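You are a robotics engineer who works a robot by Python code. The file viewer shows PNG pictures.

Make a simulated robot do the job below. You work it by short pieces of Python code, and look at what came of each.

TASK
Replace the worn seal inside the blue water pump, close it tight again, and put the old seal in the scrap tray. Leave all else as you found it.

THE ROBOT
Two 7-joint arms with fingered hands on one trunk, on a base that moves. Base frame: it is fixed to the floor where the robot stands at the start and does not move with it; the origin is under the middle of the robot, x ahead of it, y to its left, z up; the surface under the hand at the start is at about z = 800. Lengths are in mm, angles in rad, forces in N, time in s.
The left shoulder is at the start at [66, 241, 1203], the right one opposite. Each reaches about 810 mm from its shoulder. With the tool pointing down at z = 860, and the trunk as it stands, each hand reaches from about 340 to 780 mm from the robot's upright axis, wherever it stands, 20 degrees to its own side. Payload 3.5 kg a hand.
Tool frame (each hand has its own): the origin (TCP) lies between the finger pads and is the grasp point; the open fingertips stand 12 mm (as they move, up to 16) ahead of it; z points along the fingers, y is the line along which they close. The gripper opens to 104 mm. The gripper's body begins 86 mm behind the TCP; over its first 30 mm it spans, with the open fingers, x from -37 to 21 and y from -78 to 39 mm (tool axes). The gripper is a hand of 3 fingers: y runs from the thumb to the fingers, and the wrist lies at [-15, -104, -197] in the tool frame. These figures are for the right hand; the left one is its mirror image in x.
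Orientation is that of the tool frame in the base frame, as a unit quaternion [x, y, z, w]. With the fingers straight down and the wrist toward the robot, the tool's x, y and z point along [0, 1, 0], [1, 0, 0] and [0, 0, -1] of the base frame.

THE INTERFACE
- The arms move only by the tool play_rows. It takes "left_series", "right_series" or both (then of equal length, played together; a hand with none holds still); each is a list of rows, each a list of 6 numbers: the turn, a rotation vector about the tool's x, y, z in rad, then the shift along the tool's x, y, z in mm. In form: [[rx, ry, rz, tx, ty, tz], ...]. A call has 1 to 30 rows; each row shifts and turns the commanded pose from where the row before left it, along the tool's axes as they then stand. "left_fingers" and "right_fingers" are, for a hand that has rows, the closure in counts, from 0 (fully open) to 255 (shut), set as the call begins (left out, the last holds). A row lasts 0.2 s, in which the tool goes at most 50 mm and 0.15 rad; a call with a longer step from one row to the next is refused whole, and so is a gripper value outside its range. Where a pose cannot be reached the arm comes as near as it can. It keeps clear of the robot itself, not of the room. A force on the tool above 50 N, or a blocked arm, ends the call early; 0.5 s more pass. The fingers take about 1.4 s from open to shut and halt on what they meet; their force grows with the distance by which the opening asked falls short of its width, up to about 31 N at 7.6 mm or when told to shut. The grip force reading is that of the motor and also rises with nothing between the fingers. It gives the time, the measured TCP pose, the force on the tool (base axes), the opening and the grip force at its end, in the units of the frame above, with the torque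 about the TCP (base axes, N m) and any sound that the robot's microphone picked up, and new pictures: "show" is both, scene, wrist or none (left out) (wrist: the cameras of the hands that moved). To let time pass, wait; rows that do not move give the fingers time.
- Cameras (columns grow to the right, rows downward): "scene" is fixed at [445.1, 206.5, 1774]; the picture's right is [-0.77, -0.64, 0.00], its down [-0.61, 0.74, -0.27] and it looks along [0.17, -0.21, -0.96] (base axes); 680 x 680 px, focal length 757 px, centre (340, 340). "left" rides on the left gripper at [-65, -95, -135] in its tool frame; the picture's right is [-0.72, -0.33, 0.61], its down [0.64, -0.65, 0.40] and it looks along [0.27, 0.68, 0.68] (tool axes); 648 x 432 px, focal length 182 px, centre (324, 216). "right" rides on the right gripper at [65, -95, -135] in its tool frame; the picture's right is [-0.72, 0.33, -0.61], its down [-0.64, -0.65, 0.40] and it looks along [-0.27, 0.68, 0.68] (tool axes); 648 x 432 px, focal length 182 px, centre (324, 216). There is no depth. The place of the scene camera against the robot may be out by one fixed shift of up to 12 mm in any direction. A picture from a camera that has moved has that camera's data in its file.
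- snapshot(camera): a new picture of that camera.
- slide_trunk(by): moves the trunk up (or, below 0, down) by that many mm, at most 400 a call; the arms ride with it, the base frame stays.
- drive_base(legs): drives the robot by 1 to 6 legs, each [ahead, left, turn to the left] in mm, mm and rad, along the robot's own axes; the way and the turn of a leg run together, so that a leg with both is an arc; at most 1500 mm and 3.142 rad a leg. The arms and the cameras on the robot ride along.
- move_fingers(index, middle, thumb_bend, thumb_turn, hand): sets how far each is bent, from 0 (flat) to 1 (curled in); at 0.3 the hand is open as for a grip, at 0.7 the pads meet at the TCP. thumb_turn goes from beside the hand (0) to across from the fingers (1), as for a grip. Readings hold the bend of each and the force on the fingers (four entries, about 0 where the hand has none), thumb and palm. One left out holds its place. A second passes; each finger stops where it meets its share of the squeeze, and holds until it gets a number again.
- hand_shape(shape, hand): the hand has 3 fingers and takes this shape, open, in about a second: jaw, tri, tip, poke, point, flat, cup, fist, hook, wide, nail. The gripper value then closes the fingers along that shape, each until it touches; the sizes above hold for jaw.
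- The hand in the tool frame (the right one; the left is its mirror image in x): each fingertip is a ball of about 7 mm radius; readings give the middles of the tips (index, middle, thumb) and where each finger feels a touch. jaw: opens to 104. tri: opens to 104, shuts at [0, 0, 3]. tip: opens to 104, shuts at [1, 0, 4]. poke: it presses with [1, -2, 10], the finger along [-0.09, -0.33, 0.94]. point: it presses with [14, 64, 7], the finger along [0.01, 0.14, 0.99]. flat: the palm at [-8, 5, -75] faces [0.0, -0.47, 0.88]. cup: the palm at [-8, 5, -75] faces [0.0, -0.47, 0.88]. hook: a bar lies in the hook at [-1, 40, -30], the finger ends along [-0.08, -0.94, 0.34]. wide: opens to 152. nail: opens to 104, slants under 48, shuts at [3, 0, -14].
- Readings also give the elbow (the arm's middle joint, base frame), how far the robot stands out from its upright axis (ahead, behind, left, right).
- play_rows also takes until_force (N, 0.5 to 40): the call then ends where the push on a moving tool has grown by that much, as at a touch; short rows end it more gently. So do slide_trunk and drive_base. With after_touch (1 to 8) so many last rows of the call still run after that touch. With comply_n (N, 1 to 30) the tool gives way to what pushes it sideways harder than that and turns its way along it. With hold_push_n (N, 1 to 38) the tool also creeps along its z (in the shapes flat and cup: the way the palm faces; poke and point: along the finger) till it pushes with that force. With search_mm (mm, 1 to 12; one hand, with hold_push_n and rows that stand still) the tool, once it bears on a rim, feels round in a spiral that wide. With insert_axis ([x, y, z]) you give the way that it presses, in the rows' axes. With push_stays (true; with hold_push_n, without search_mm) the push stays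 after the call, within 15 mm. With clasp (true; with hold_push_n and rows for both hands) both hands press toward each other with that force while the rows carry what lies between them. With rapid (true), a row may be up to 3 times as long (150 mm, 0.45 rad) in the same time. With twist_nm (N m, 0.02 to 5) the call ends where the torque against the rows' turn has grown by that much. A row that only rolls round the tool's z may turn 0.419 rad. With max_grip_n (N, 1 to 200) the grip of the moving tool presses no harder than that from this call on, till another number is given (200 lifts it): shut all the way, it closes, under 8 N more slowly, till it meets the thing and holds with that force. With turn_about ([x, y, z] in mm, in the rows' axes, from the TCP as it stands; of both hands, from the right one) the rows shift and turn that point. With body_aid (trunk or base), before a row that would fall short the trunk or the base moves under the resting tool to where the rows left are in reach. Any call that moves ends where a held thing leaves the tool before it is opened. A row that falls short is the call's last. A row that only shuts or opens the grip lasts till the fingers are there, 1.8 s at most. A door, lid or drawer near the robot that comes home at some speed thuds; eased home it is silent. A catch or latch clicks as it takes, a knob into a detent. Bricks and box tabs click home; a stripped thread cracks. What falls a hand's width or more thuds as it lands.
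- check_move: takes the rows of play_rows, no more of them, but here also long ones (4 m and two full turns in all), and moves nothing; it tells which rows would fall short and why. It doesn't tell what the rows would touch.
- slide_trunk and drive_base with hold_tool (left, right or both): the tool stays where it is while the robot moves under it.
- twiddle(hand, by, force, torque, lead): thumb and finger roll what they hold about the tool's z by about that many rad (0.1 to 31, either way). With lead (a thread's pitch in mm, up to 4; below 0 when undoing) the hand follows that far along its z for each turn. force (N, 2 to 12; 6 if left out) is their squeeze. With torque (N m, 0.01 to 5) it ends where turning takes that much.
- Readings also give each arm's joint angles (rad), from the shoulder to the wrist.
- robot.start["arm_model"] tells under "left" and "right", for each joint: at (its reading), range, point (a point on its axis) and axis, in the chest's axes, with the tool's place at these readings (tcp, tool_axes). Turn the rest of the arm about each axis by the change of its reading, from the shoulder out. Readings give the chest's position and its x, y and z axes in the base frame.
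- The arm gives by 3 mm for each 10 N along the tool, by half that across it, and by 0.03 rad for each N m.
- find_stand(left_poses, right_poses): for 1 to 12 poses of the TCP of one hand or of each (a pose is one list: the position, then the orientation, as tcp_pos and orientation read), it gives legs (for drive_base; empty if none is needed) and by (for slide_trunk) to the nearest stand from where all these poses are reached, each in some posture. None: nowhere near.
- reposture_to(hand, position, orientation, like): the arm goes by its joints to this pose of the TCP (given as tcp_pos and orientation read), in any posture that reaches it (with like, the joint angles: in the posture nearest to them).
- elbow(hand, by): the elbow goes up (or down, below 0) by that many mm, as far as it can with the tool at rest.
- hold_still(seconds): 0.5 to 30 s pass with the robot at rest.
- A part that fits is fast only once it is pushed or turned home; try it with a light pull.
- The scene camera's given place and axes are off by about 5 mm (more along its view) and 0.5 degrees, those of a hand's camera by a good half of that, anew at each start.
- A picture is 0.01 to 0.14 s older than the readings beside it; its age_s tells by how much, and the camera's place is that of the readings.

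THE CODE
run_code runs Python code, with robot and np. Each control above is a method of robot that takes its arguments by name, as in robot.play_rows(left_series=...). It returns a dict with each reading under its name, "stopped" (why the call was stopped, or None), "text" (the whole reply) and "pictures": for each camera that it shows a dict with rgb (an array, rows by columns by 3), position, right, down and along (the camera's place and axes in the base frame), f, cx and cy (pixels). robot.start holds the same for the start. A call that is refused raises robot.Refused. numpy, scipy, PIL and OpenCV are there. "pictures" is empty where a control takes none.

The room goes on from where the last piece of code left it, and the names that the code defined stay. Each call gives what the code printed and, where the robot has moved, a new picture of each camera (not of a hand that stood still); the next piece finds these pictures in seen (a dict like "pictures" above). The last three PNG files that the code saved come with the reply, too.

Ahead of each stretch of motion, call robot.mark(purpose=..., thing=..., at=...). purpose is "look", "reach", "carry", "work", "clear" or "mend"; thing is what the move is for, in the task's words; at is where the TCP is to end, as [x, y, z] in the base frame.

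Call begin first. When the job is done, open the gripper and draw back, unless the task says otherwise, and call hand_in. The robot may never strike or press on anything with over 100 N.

Request:
begin()

```text
The code runs in /workdir/runs/start0.
time_s: 0.0
left_tcp_pos: [419.2, 285.3, 1089.7]
left_orientation: [0.708, 0.707, -0.001, 0.0]
left_ft_force: [-0.5, 0.1, -0.1]
left_ft_torque: [0.03, 0.0, 0.0]
left_finger_gap: 103.5
left_finger_force: 0.1
left_shape: jaw
left_bend: [0.3, 0.3, 0.3, 0.97]
left_finger forces: [0.0, 0.0, 0.0, 0.0, 0.0, 0.1]
left_fingertips: [[-5.8, 58.1, 2.8], [11.4, 59.7, 3.4], [-0.2, -59.0, 1.8]]
left_joint angles: [0.908, 0.897, -0.22, 2.381, 1.047, -2.005, 0.815]
left_elbow: [220.4, 468.5, 1086.8]
right_tcp_pos: [473.6, -52.9, 1180.7]
right_orientation: [0.707, 0.707, -0.001, 0.0]
right_ft_force: [-0.2, -0.7, 0.0]
right_ft_torque: [0.02, -0.01, 0.04]
right_finger_gap: 103.6
right_finger_force: 0.1
right_shape: jaw
right_bend: [0.3, 0.3, 0.3, 0.97]
right_finger forces: [0.1, 0.0, 0.1, 0.0, 0.1, 0.0]
right_fingertips: [[6.2, 58.4, 2.9], [-11.0, 59.8, 3.7], [-0.7, -59.6, 1.2]]
right_joint angles: [1.902, 0.377, -1.201, 1.876, -1.918, 1.866, -1.772]
right_elbow: [350.2, -329.2, 1269.7]
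trunk travel left (down, up): [-300.0, 454.0]
robot x, y, heading: [0.8, 2.6, -0.004]
stands out: [549.0, 240.0, 549.0, 391.0]
chest position: [45.9, 0.3, 1205.8]
chest axes: [[0.9919, 0.0, -0.1273], [0.0, 1.0, 0.0], [0.1273, 0.0, 0.9919]]
at 0 s; pictures: scene, right, left
```

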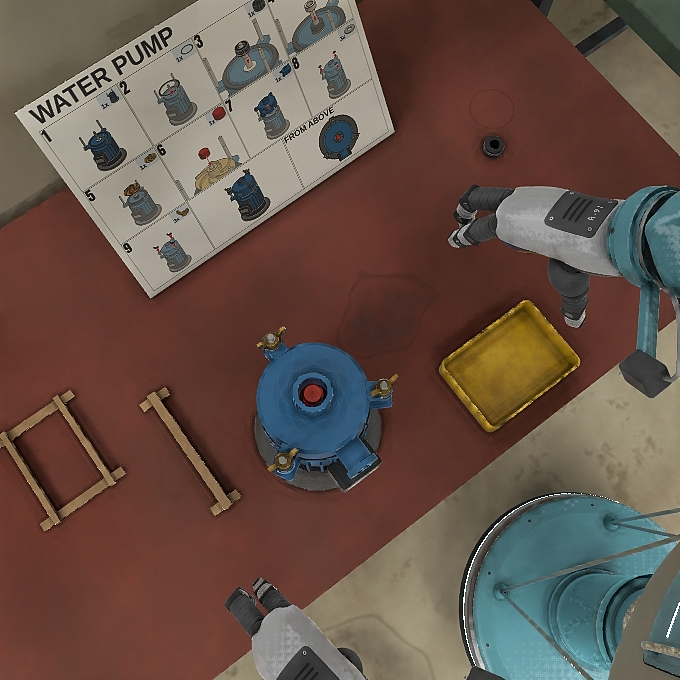

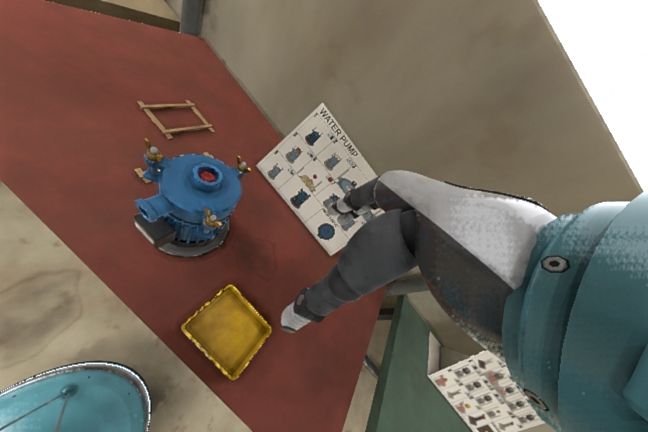

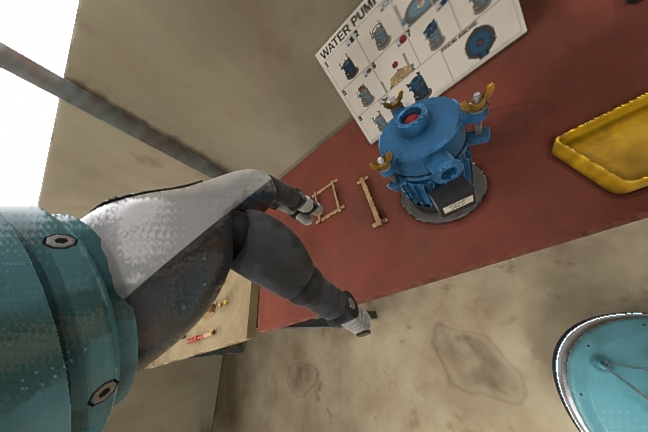

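```python
from PIL import Image
import cv2, os
print(robot.start.keys())
pics=robot.start['pictures']
for k,p in pics.items():
    print(k,{a:(b if a!='rgb' else b.shape) for a,b in p.items()})
def crop(p,x0,y0,x1,y1,s,name):
    im=Image.fromarray(p['rgb'] if isinstance(p,dict) else p).crop((x0,y0,x1,y1)).resize((int((x1-x0)*s),int((y1-y0)*s)),Image.LANCZOS)
    im.save(name); return im
crop(pics['scene'],0,0,410,310,3.5,'a.png')
crop(pics['scene'],230,310,420,510,6,'b.png')
crop(pics['scene'],420,70,560,190,7,'c.png')
print(robot.start['arm_model'])
print(os.getcwd(), os.listdir('.'))
```

```text
dict_keys(['stopped', 'text', 'time_s', 'left_tcp_pos', 'left_orientation', 'left_ft_force', 'left_ft_torque', 'left_finger_gap', 'left_finger_force', 'left_shape', 'left_bend', 'left_finger forces', 'left_fingertips', 'left_joint angles', 'left_elbow', 'right_tcp_pos', 'right_orientation', 'right_ft_force', 'right_ft_torque', 'right_finger_gap', 'right_finger_force', 'right_shape', 'right_bend', 'right_finger forces', 'right_fingertips', 'right_joint angles', 'right_elbow', 'trunk travel left (down, up)', 'robot x, y, heading', 'stands out', 'chest position', 'chest axes', 'pictures', 'arm_model'])
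scene {'position': array([ 445.1,  206.5, 1774. ]), 'right': array([-0.7709, -0.637 ,  0.    ]), 'down': array([-0.6133,  0.7422, -0.2704]), 'along': array([ 0.1722, -0.2084, -0.9628]), 'f': 756.8, 'cx': 340.0, 'cy': 340.0, 'age_s': 0.066, 'rgb': (680, 680, 3)}
right {'position': array([ 378.4,   11.4, 1314.8]), 'right': array([ 0.3259, -0.7189,  0.614 ]), 'down': array([-0.6518, -0.6413, -0.405 ]), 'along': array([ 0.6849, -0.2682, -0.6775]), 'f': 182.0, 'cx': 324.0, 'cy': 216.0, 'age_s': 0.036, 'rgb': (432, 648, 3)}
left {'position': array([ 323.4,  222.2, 1224. ]), 'right': array([-0.3274, -0.7179, -0.6143]), 'down': array([-0.6526,  0.642 , -0.4024]), 'along': array([ 0.6833,  0.2691, -0.6788]), 'f': 182.0, 'cx': 324.0, 'cy': 216.0, 'age_s': 0.021, 'rgb': (432, 648, 3)}
{'left': {'at': [0.90687, 0.89727, -0.21939, 2.38133, 1.0465, -2.00556, 0.81507], 'range': [[-1.15192, 2.96706], [-0.40143, 2.56563], [-2.56563, 2.56563], [0.03491, 2.51327], [-2.86234, 2.86234], [-2.00713, 2.00713], [-3.00197, 3.00197]], 'point': [[20.0, 173.5, 0.0], [20.0, 240.5, 0.0], [64.5, 311.2, -34.8], [189.3, 472.4, -96.8], [227.8, 426.2, -25.1], [256.3, 301.3, 114.3], [294.7, 301.3, 74.9]], 'axis': [[0.0, -1.0, 0.0], [0.6162, 0.0, 0.7876], [-0.4912, -0.7817, 0.3843], [0.4668, -0.6087, -0.6415], [-0.1508, 0.66, -0.736], [-0.5207, -0.6859, -0.5084], [-0.6986, 0.0, 0.7155]], 'slides': [False, False, False, False, False, False, False], 'tcp': [385.0, 286.2, -68.1], 'tool_axes': [[0.0, 1.0, 0.0], [0.9919, 0.0, 0.1273], [0.1273, 0.0, -0.9919]]}, 'right': {'at': [1.90206, 0.37682, -1.20061, 1.8764, -1.91759, 1.86663, -1.77133], 'range': [[-1.15192, 2.96706], [-0.40143, 2.56563], [-2.56563, 2.56563], [0.03491, 2.51327], [-2.86234, 2.86234], [-2.00713, 2.00713], [-3.00197, 3.00197]], 'point': [[20.0,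 -173.5, 0.0], [20.0, -240.5, 0.0], [99.6, -273.8, 27.4], [291.1, -326.6, 104.3], [311.0, -245.6, 146.9], [298.3, -68.2, 211.6], [336.7, -68.2, 172.2]], 'axis': [[0.0, -1.0, 0.0], [0.3253, 0.0, -0.9456], [0.8793, -0.3679, 0.3025], [-0.4291, -0.3364, 0.8383], [-0.0674, 0.9374, 0.3417], [-0.7012, 0.1991, -0.6846], [0.6986, 0.0, -0.7156]], 'slides': [False, False, False, False, False, False, False], 'tcp': [426.9, -53.1, 29.2], 'tool_axes': [[-0.0001, 1.0, 0.0], [0.9919, 0.0001, 0.1273], [0.1273, 0.0, -0.9919]]}}
/workdir/runs/start0 ['now.json', '.link', '.new', 'a.png', '.mark', 'c.png', '.shown', 'printed.txt', 'pics', 'b.png']
at 0 s; pictures: a.png, b.png, c.png
```

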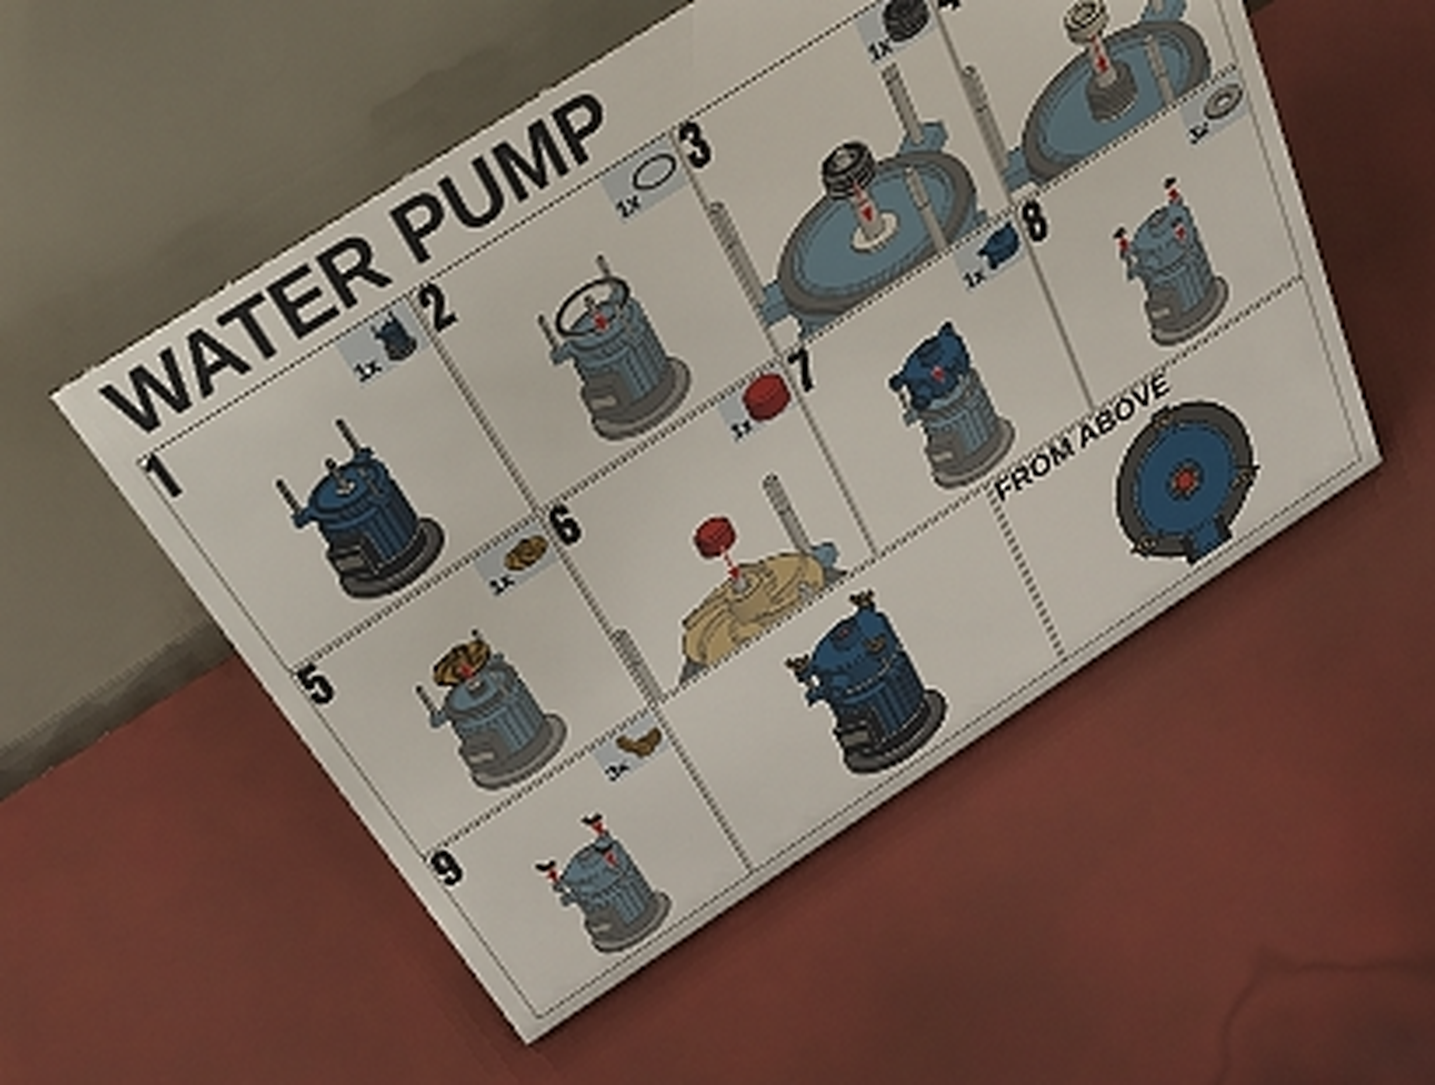

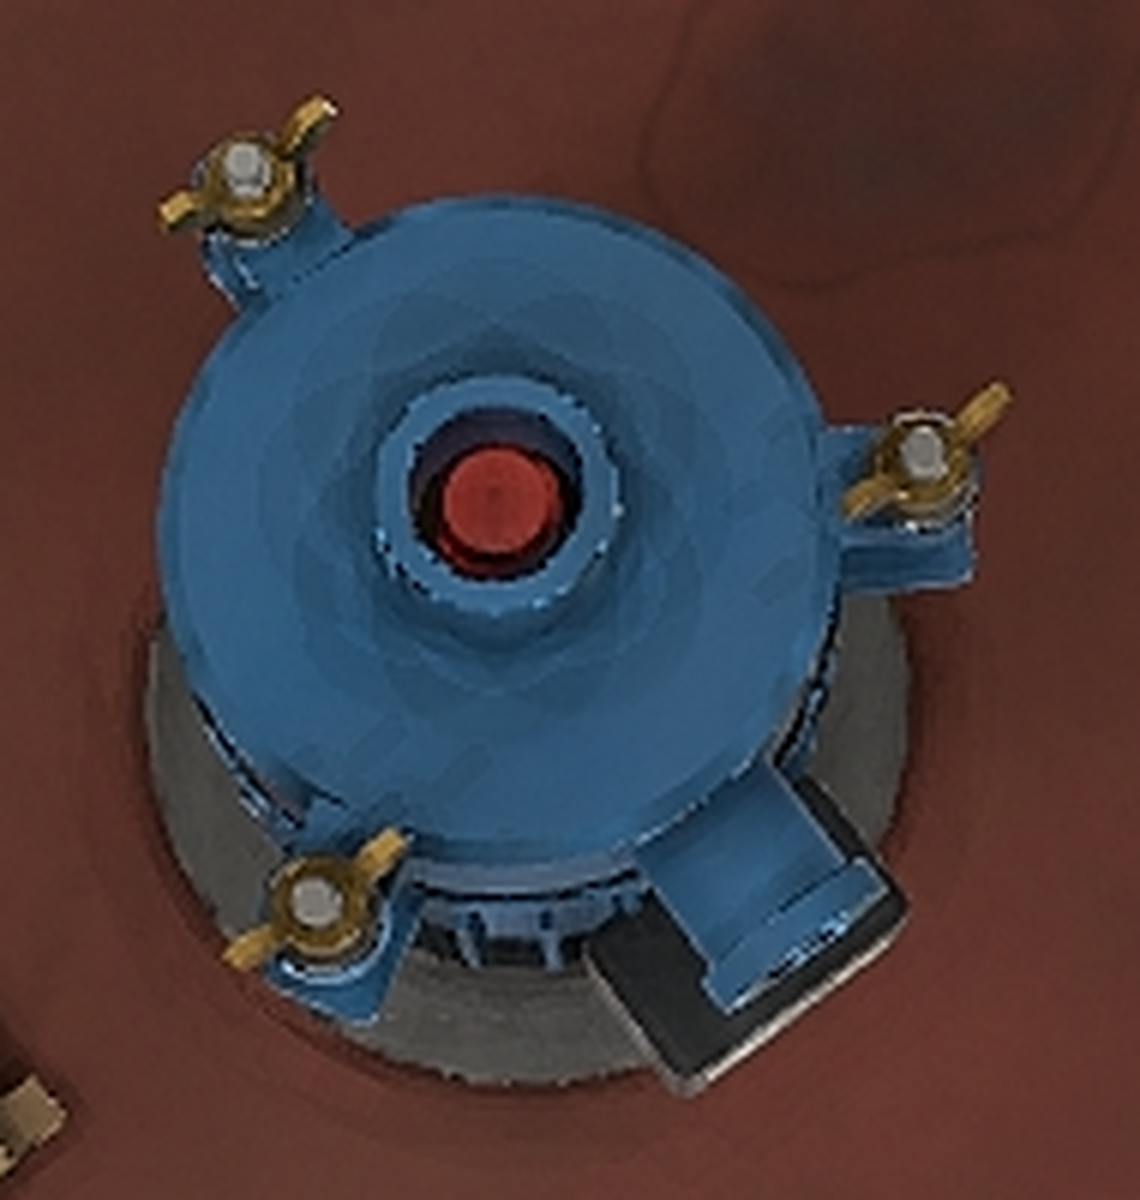

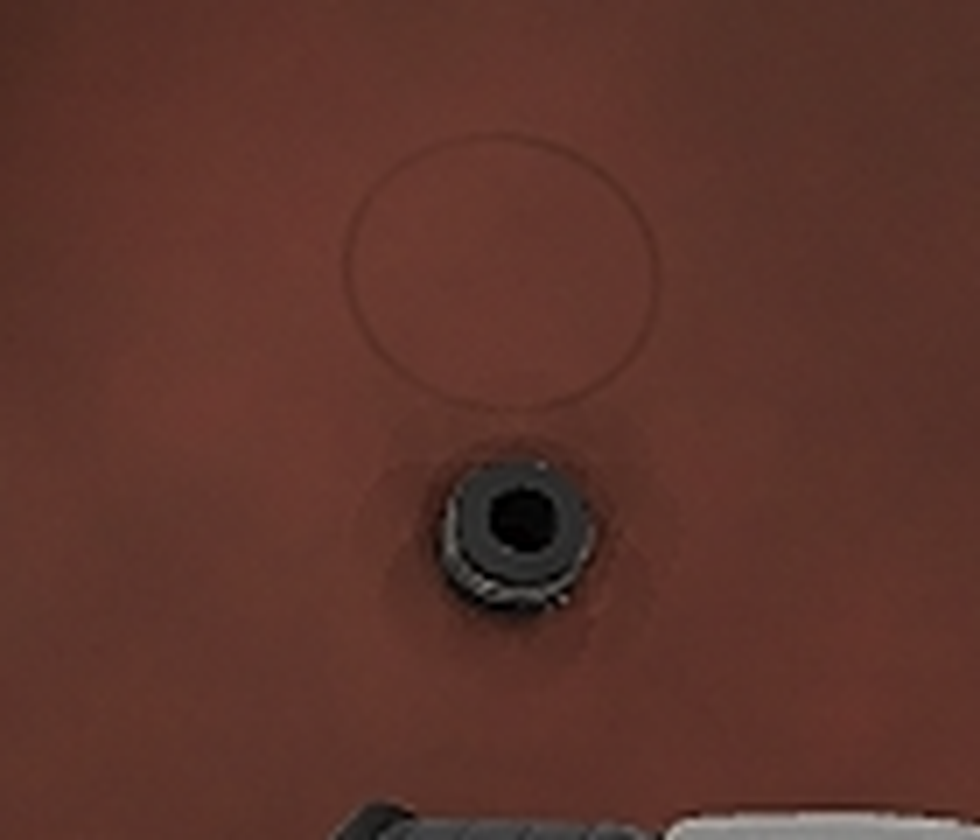

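```python
def snap(cam,n=6):
    acc=None
    for i in range(n):
        r=robot.snapshot(camera=cam)
        p=r['pictures'][cam]
        acc=p['rgb'].astype(float) if acc is None else acc+p['rgb']
    q=dict(p); q['rgb']=np.clip(acc/n+0.5,0,255).astype(np.uint8); q['time']=r.get('time_s')
    return q
S0=snap('scene',8); L0=snap('left',6); R0=snap('right',6)
print(S0['time'])
def ray(p,u,v):
    d=p['along']+p['right']*(u-p['cx'])/p['f']+p['down']*(v-p['cy'])/p['f']
    return d/np.linalg.norm(d)
def atz(p,u,v,z):
    d=ray(p,u,v); return p['position']+d*(z-p['position'][2])/d[2]
def proj(p,X):
    d=np.asarray(X,float)-p['position']
    return np.array([p['cx']+p['f']*(d@p['right'])/(d@p['along']),p['cy']+p['f']*(d@p['down'])/(d@p['along'])]).T
def tri(obs):
    A=np.zeros((3,3));b=np.zeros(3)
    for p,u,v in obs:
        d=ray(p,u,v);M=np.eye(3)-np.outer(d,d);A+=M;b+=M@p['position']
    X=np.linalg.solve(A,b)
    return X,[np.round(proj(p,X)-[u,v],1) for p,u,v in obs]
# card corners
src=np.float32([[15,112],[330,-75],[395,132],[151,298]])
dst=np.float32([[0,0],[1500,0],[1500,1100],[0,1100]])
H=cv2.getPerspectiveTransform(src,dst)
w=cv2.warpPerspective(S0['rgb'],H,(1500,1100),flags=cv2.INTER_LANCZOS4)
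Image.fromarray(np.clip(w*1.4,0,255).astype(np.uint8)).save('a.png')
crop(L0,300,0,560,240,5,'b.png')
crop(R0,120,80,400,290,5,'c.png')
```

```text
None
at 0 s; pictures: a.png, b.png, c.png
```

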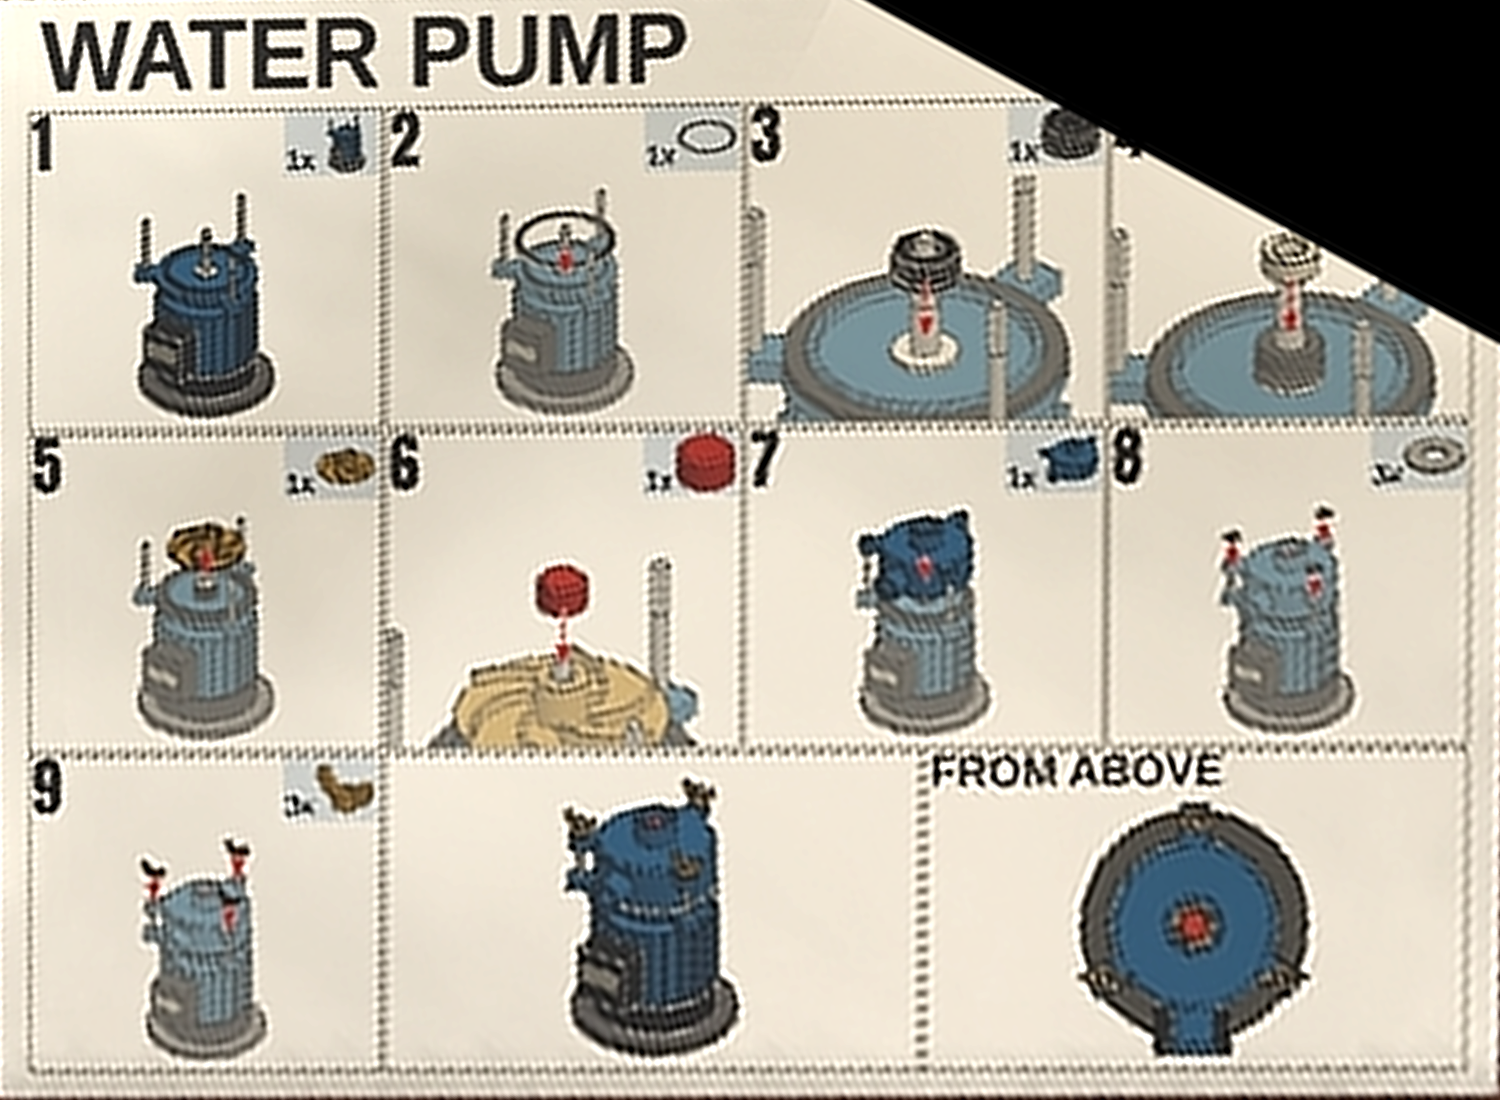

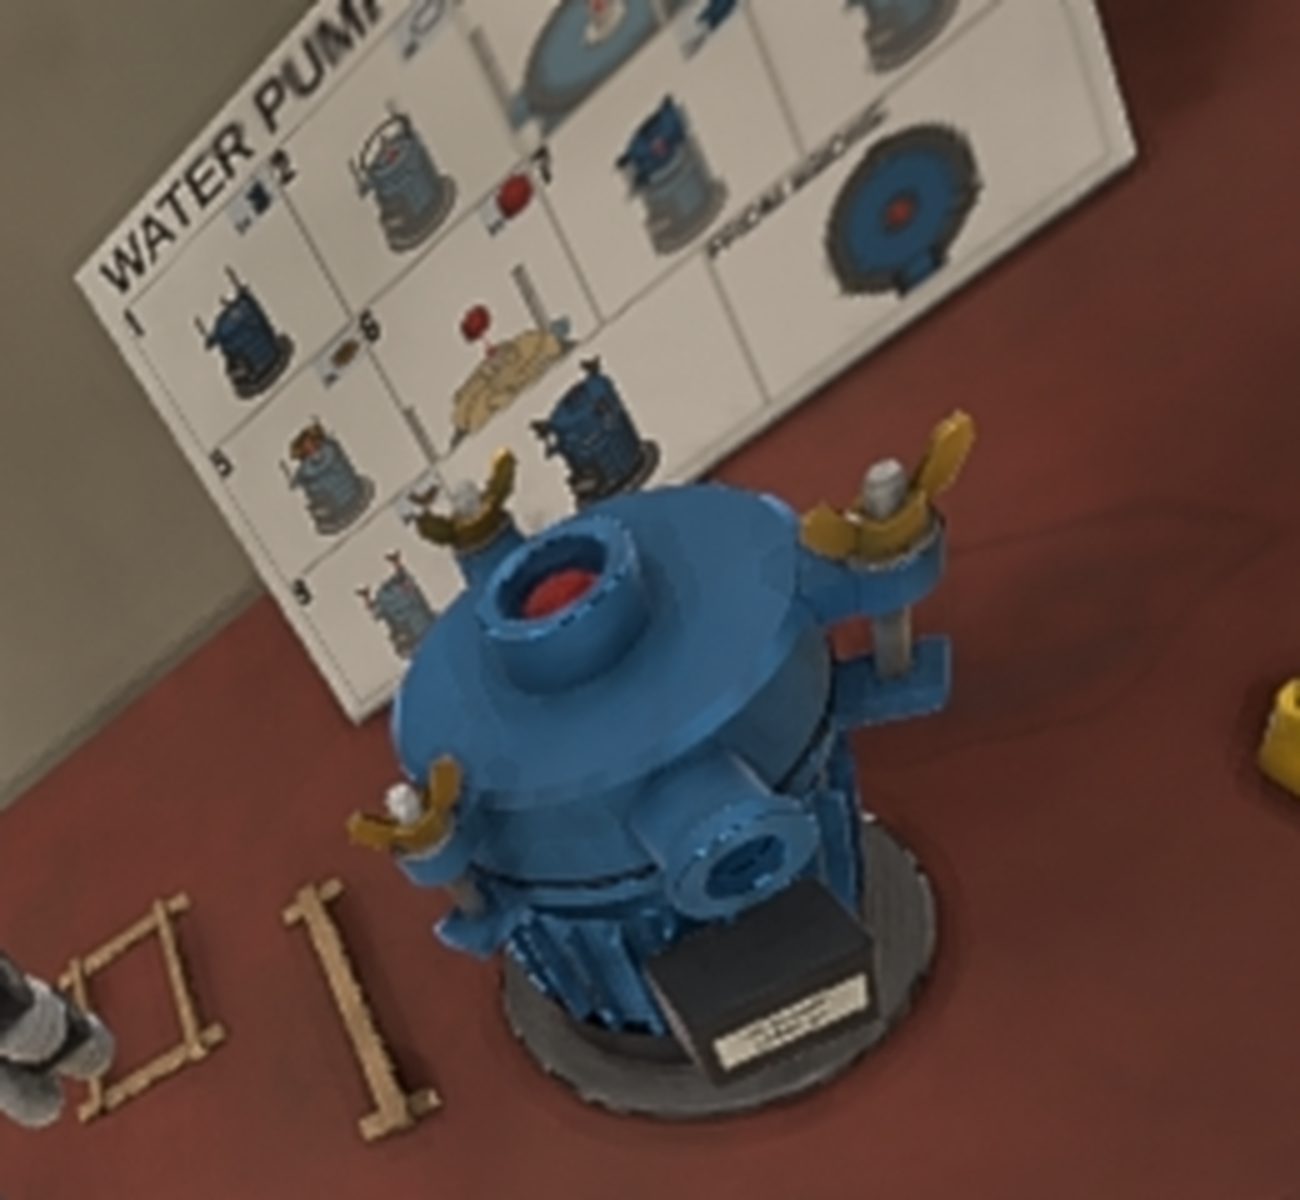

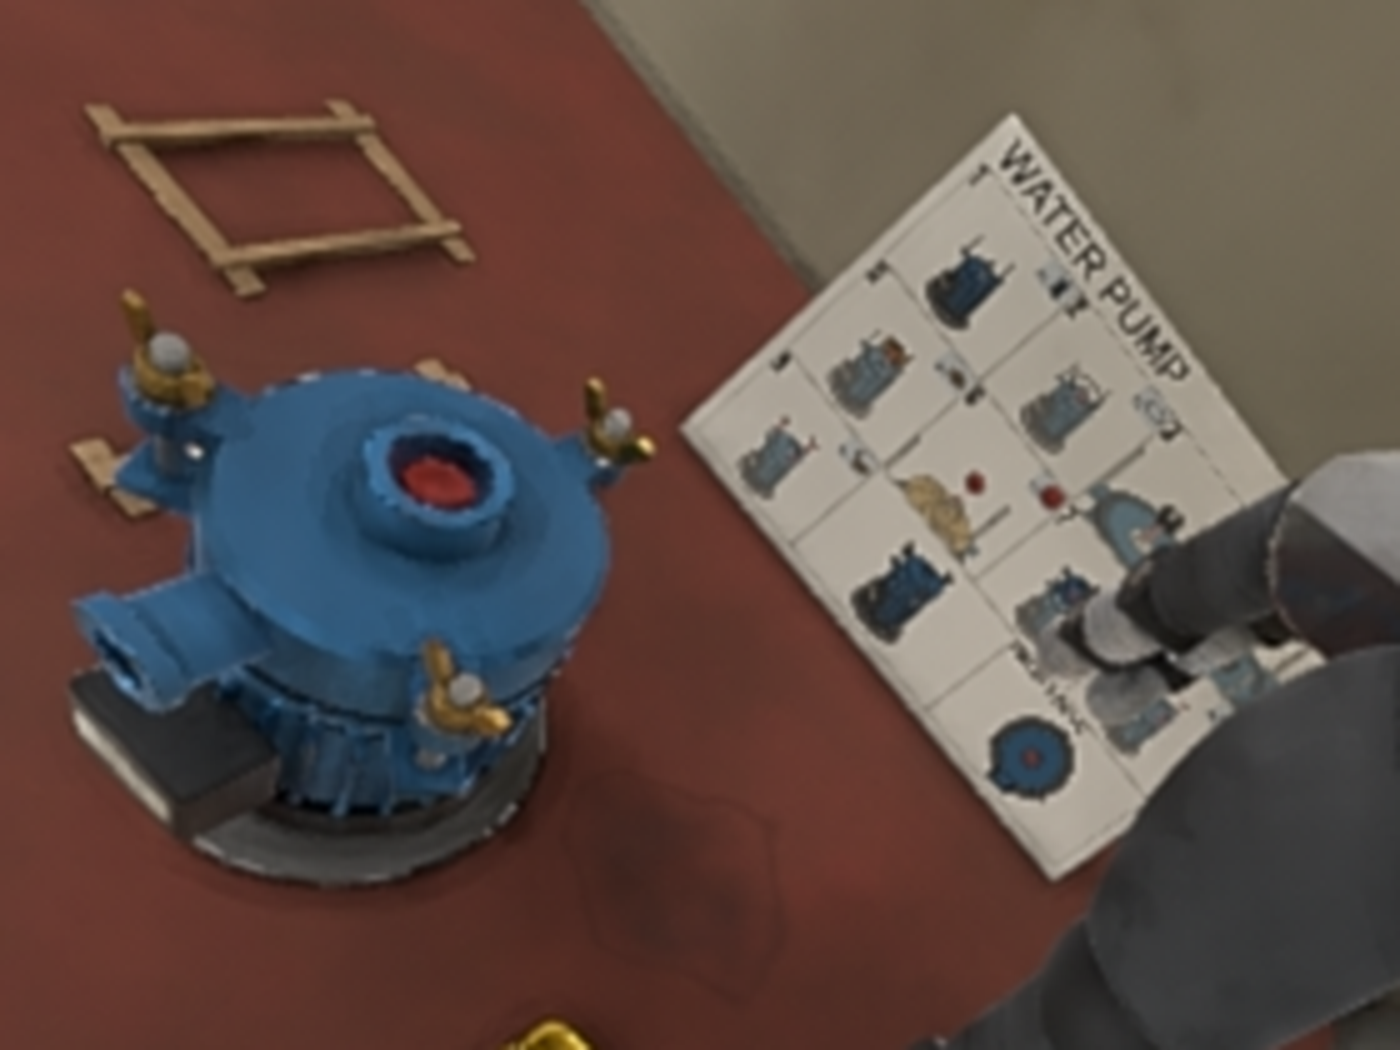

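```python
np.set_printoptions(precision=1,suppress=True,linewidth=160)
F={'A':[(S0,270.5,336.7),(L0,392.6,98),(R0,243.4,164)],
'B':[(S0,384,384.7),(L0,477.2,94),(R0,213,217.2)],
'C':[(S0,282.5,460),(L0,380.4,159),(R0,154,149.6)],
'boss':[(S0,312.9,392.2),(L0,411.6,115.6),(R0,208,174)],
'cardBL':[(S0,151,298),(L0,371.4,144.6),(R0,256,165.6)],
'cardBR':[(S0,395,132),(L0,527.4,31.4),(R0,330.6,256)],
'cardTL':[(S0,15,112),(L0,314.8,55.4),(R0,322.6,102.4)]}
for k,o in F.items():
    print(k,tri(o)); print('   LR',tri(o[1:]))
crop(S0,0,370,260,550,5,'a.png')
crop(L0,360,70,520,230,8,'b.png')
crop(R0,125,125,265,265,9,'c.png')
```

```text
A (array([ 635.8,   90.1, 1019.8]), [array([-0.9,  3.9]), array([-0.8, -0.7]), array([1.8, 1.4])])
   LR (array([ 631.6,   92.3, 1022.1]), [array([-0.9, -0.3]), array([-0.2,  0.8])])
B (array([ 512.7,   54. , 1020.5]), [array([0.3, 3.6]), array([-2.7, -0.5]), array([2.1, 1.6])])
   LR (array([ 509.3,   56.3, 1023.2]), [array([-2.1, -0.4]), array([-0.5,  1.4])])
C (array([ 543.4,  178.4, 1019.4]), [array([-1. ,  4.1]), array([-0.6, -1.6]), array([2., 2.])])
   LR (array([ 541.8,  180.3, 1019.9]), [array([-1.1, -0.4]), array([-0.3,  1.2])])
boss (array([ 563.4,  107.3, 1024.7]), [array([-0.7,  3.9]), array([-1.9, -1.4]), array([1.7, 2.5])])
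   LR (array([ 560.5,  109.4, 1026.4]), [array([-2.2, -0.7]), array([-0.6,  1.9])])
cardBL (array([848.2, 119. , 810.3]), [array([-1.1,  3.5]), array([-0.9, -0.7]), array([0.9, 1.4])])
   LR (array([841.3, 121.2, 815.3]), [array([-1. , -0.4]), array([-0.3,  1. ])])
cardBR (array([ 752.5, -289.3,  809. ]), [array([-0.1,  1.9]), array([-2.9,  0.9]), array([0.8, 1.2])])
   LR (array([ 741.9, -278.5,  819.8]), [array([-2.1, -0.1]), array([-0.3,  1.1])])
cardTL (array([ 991.1,   85. , 1072.7]), [array([-2.2,  3.8]), array([-0.3, -0.8]), array([0.8, 1.1])])
   LR (array([ 985.8,   87.5, 1073.6]), [array([-0.6, -0.3]), array([-0.2,  0.6])])
at 0 s; pictures: a.png, b.png, c.png
```

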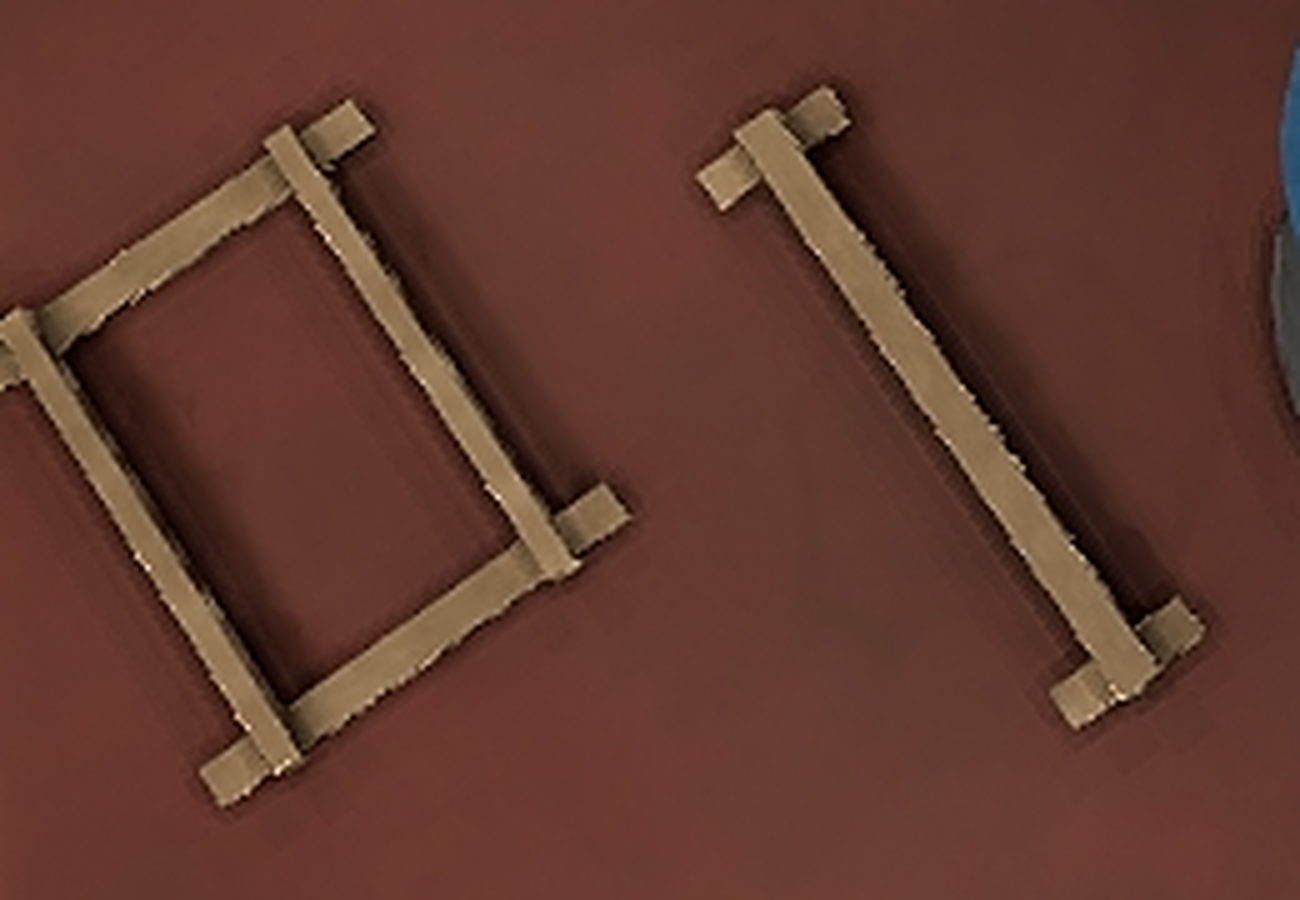

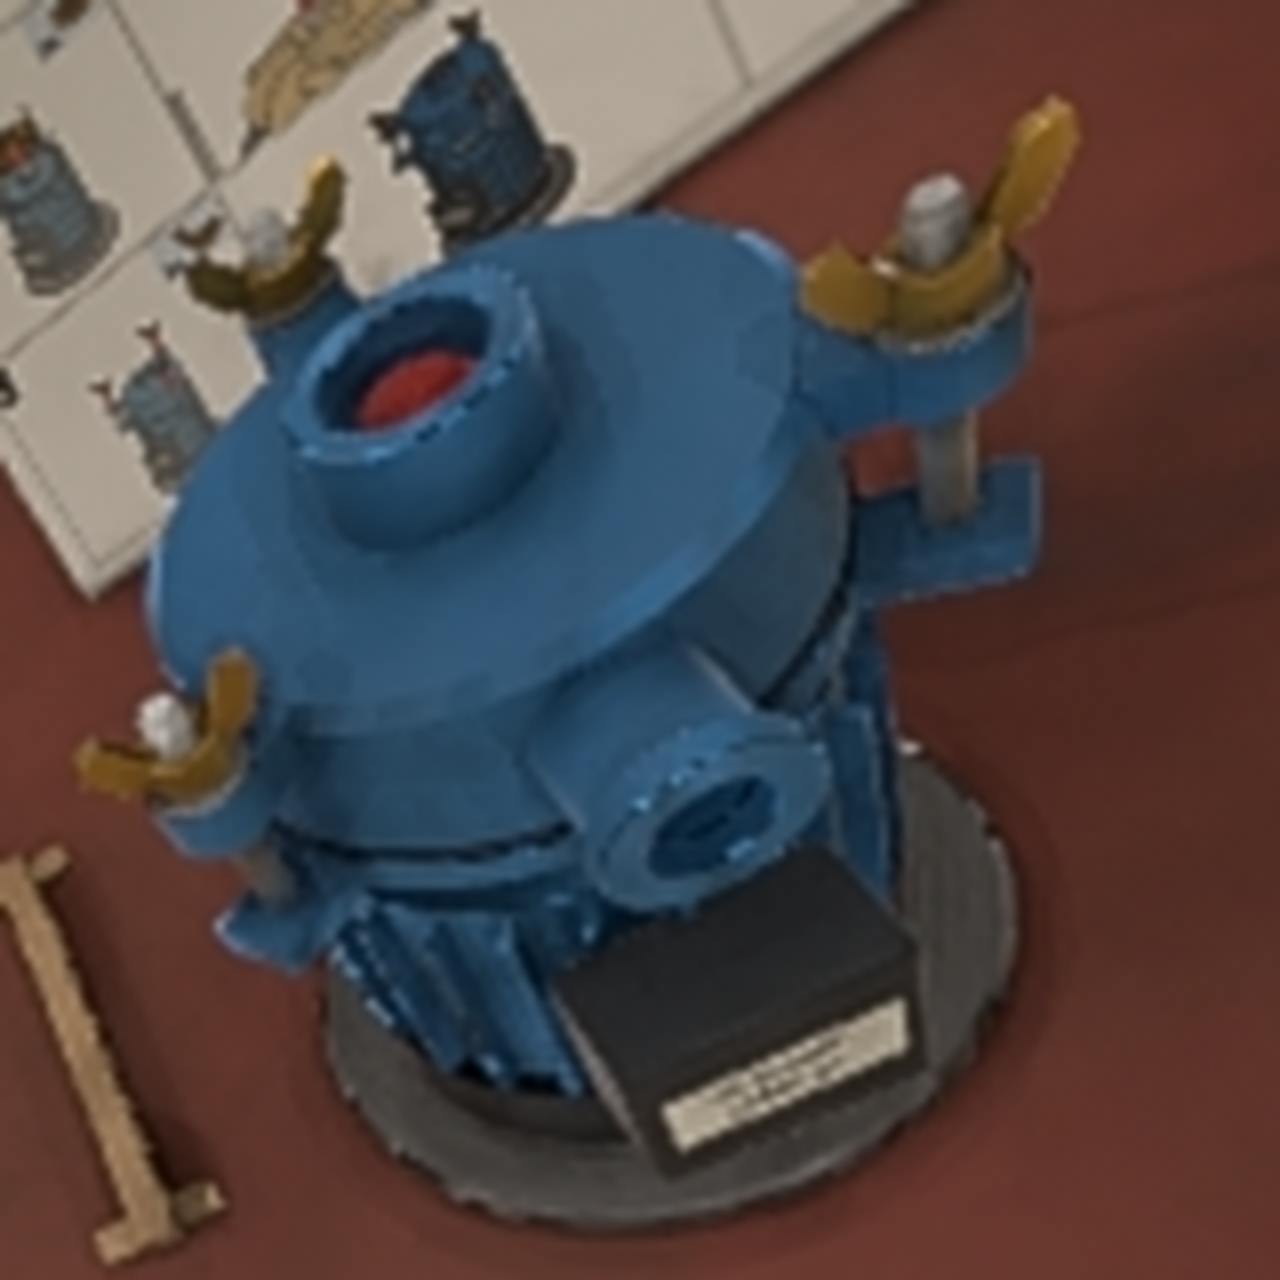

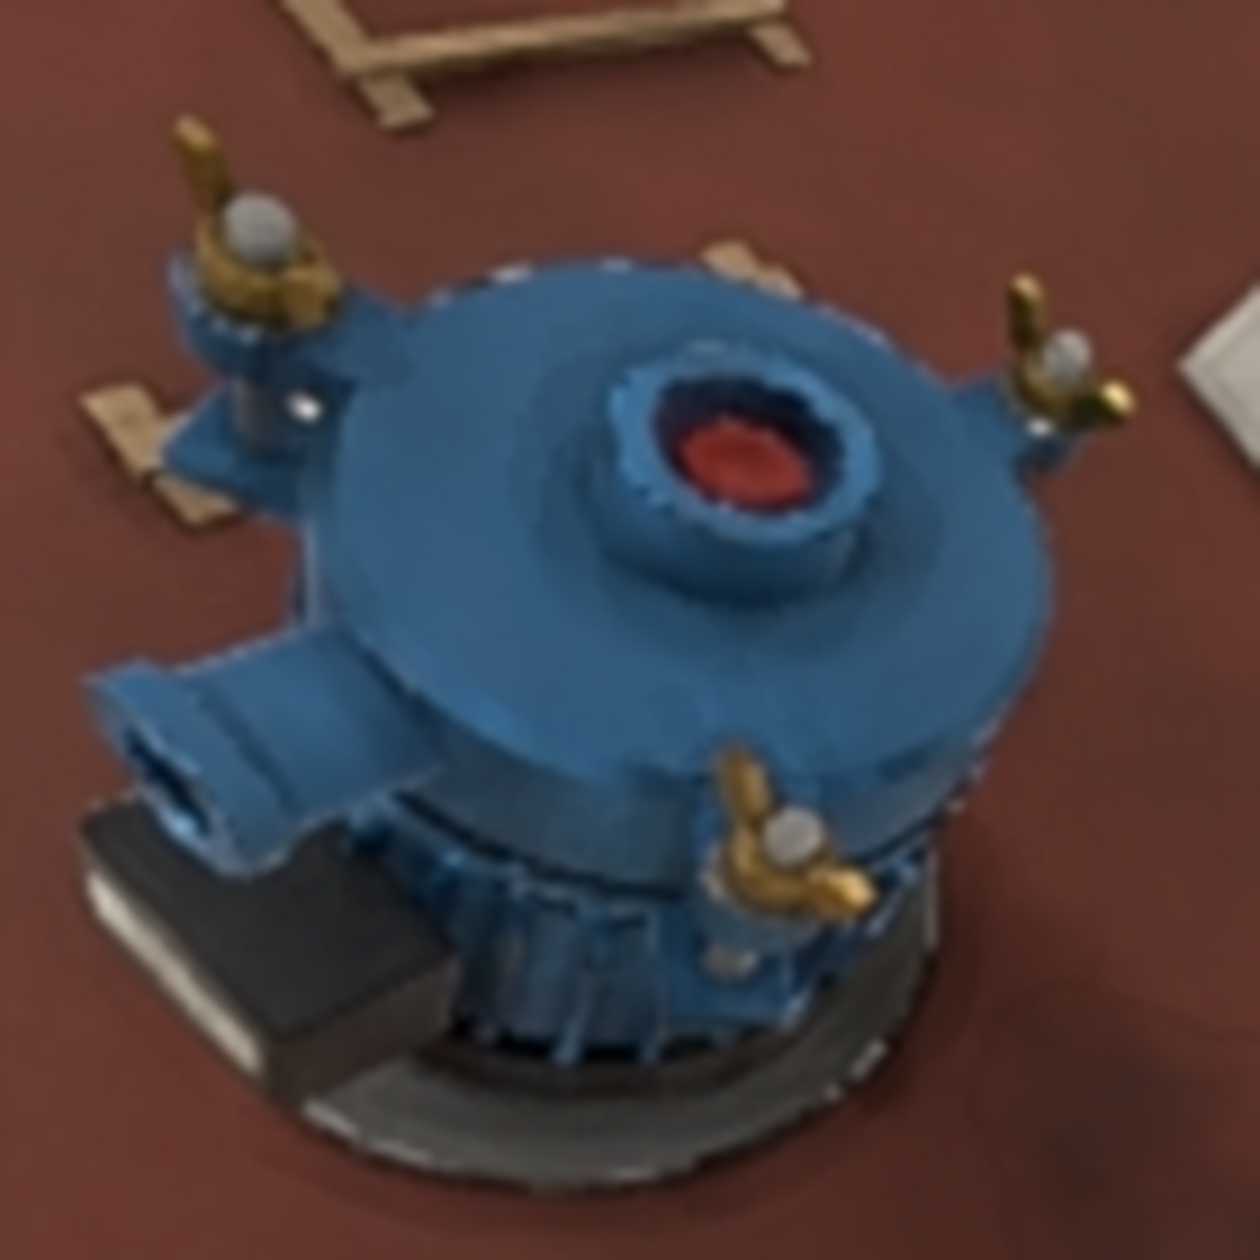

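```python
from scipy.spatial.transform import Rotation as Rot, Slerp
from scipy.optimize import least_squares
ST=dict(robot.start)
R0d=np.array([[0,1,0],[1,0,0],[0,0,-1.]]).T
def Rz(a): return Rot.from_rotvec([0,0,a]).as_matrix()
def Rdown(yaw): return Rz(yaw)@R0d
def pose(h): return np.array(ST[h+'_tcp_pos'],float),Rot.from_quat(ST[h+'_orientation']).as_matrix()
def rows_between(p0,Ra,p1,Rb,n):
    rv=Rot.from_matrix(Ra.T@Rb).as_rotvec(); rows=[];R=Ra.copy()
    for i in range(n):
        rows.append(list(rv/n)+list(R.T@(p1-p0)/n)); R=R@Rot.from_rotvec(rv/n).as_matrix()
    return rows
AM=robot.start['arm_model']
def fk(h,q):
    m=AM[h]; R=np.eye(3); t=np.zeros(3); pts=[]
    for i in range(7):
        a=np.array(m['axis'][i]);p=np.array(m['point'][i]); Ri=Rot.from_rotvec(a/np.linalg.norm(a)*(q[i]-m['at'][i])).as_matrix()
        pts.append(R@p+t)
        t=t+R@(p-Ri@p); R=R@Ri
    return R@np.array(m['tcp'])+t, R@np.array(m['tool_axes']).T, pts
def ik(h,p,R,q0,cp,cR):
    pc=cR.T@(p-cp); Rc=cR.T@R; rg=np.array(AM[h]['range'])
    def f(q):
        a,b,_=fk(h,q); return np.r_[(a-pc)/100,Rot.from_matrix(b.T@Rc).as_rotvec(),0.003*(q-q0)]
    s=least_squares(f,np.clip(q0,rg[:,0]+1e-3,rg[:,1]-1e-3),bounds=(rg[:,0],rg[:,1]))
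    return s.x,np.linalg.norm(s.fun[:6])
cp=np.array(ST['chest position']);cR=np.array(ST['chest axes']).T
for h in('left','right'):
    a,b,_=fk(h,np.array(ST[h+'_joint angles'])); print(h,cR@a+cp,np.round(cR@b,2).tolist())
N={'A':np.array([635,90,1008.]),'B':np.array([512,54,1008.]),'C':np.array([543,178,1008.])}
for h in ('left','right'):
  for dz in (0,150,300):
    for k,p in N.items():
        c=cp+[0,0,dz]
        q0,e=ik(h,p,Rdown(0),np.array(ST[h+'_joint angles']),c,cR)
        lim=[]
        for sg in(-1,1):
            q=q0;y=0
            while abs(y)<4:
                q1,e1=ik(h,p,Rdown(y+sg*.2),q,c,cR)
                if e1>0.01 or np.abs(q1-q).max()>0.8: break
                q=q1;y+=sg*.2
            lim.append(round(y,1))
        print(h,dz,k,round(e,3),np.round(q0,2).tolist(),lim)
for nm,(u,v) in dict(rail0=(151.6,393.6),rail1=(227,505.6),sq0=(56,397),sq1=(113,484),sq2=(57,523),sq3=(2.6,434),tray0=(440,368),tray1=(527,299),tray2=(581,364),tray3=(489,432),seal=(494.8,144.3)).items():
    print(nm,atz(S0,u,v,825))
```

```text
left [ 419.3  286.2 1089.5] [[0.0, 1.0, 0.0], [1.0, -0.0, -0.0], [-0.0, 0.0, -1.0]]
right [ 473.3  -52.8 1180.3] [[-0.0, 1.0, 0.0], [1.0, 0.0, -0.0], [-0.0, 0.0, -1.0]]
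left 0 A 0.0 [1.25, 0.2, -0.81, 1.38, 0.47, -1.59, 0.72] [-1.4, 1.2]
left 0 B 0.0 [1.12, 0.24, -0.89, 1.91, 0.44, -1.92, 1.0] [-2.8, 2.4]
left 0 C 0.0 [1.03, 0.52, -0.67, 1.94, 0.58, -1.78, 0.77] [-2.6, 2.6]
left 150 A 0.0 [1.01, 0.18, -0.86, 1.23, 0.31, -1.27, 0.75] [-1.2, 1.0]
left 150 B 0.0 [0.81, 0.27, -0.98, 1.78, 0.18, -1.57, 0.99] [-2.6, 1.2]
left 150 C 0.0 [0.73, 0.53, -0.75, 1.81, 0.35, -1.41, 0.77] [-2.4, 1.8]
left 300 A 0.0 [0.93, -0.0, -0.89, 0.64, 0.18, -0.75, 0.76] [-0.6, 0.4]
left 300 B 0.0 [0.63, 0.2, -1.01, 1.38, -0.02, -1.13, 1.03] [-1.8, 1.2]
left 300 C 0.0 [0.57, 0.41, -0.8, 1.41, 0.15, -0.98, 0.78] [-1.6, 1.6]
right 0 A 0.0 [1.67, -0.24, -1.49, 0.74, -2.21, 1.26, -2.09] [-0.2, 0.6]
right 0 B 0.0 [1.64, 0.09, -1.5, 1.62, -2.27, 1.6, -1.64] [-1.2, 1.0]
right 0 C 0.0 [1.69, -0.4, -1.55, 0.88, -2.21, 1.41, -1.81] [0, 1.0]
right 150 A 0.0 [1.4, -0.4, -1.6, 0.37, -2.31, 0.94, -2.11] [0, 0.6]
right 150 B 0.0 [1.38, 0.06, -1.68, 1.49, -2.54, 1.39, -1.56] [-1.0, 1.0]
right 150 C 0.053 [1.31, -0.4, -1.57, 0.78, -2.57, 1.19, -1.77] [0, 0.8]
right 300 A 0.361 [1.09, -0.38, -1.85, 0.2, -2.6, 0.43, -1.72] [0, 0]
right 300 B 0.0 [1.11, -0.07, -1.8, 1.04, -2.74, 1.06, -1.53] [-0.6, 1.0]
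right 300 C 0.306 [1.01, -0.4, -1.67, 0.48, -2.86, 0.67, -1.61] [0, 0]
rail0 [755.  209.2 825. ]
rail1 [587.3 252.1 825. ]
sq0 [846. 290. 825.]
sq1 [713.4 322.4 825. ]
sq2 [733.2 399.7 825. ]
sq3 [863.9 366.3 825. ]
tray0 [491.6 -52.1 825. ]
tray1 [ 460.1 -199.9  825. ]
tray2 [ 354.5 -172.3  825. ]
tray3 [393.5 -25.7 825. ]
seal [ 629.1 -357.5  825. ]
at 0 s; pictures: none, as the robot has not moved
```

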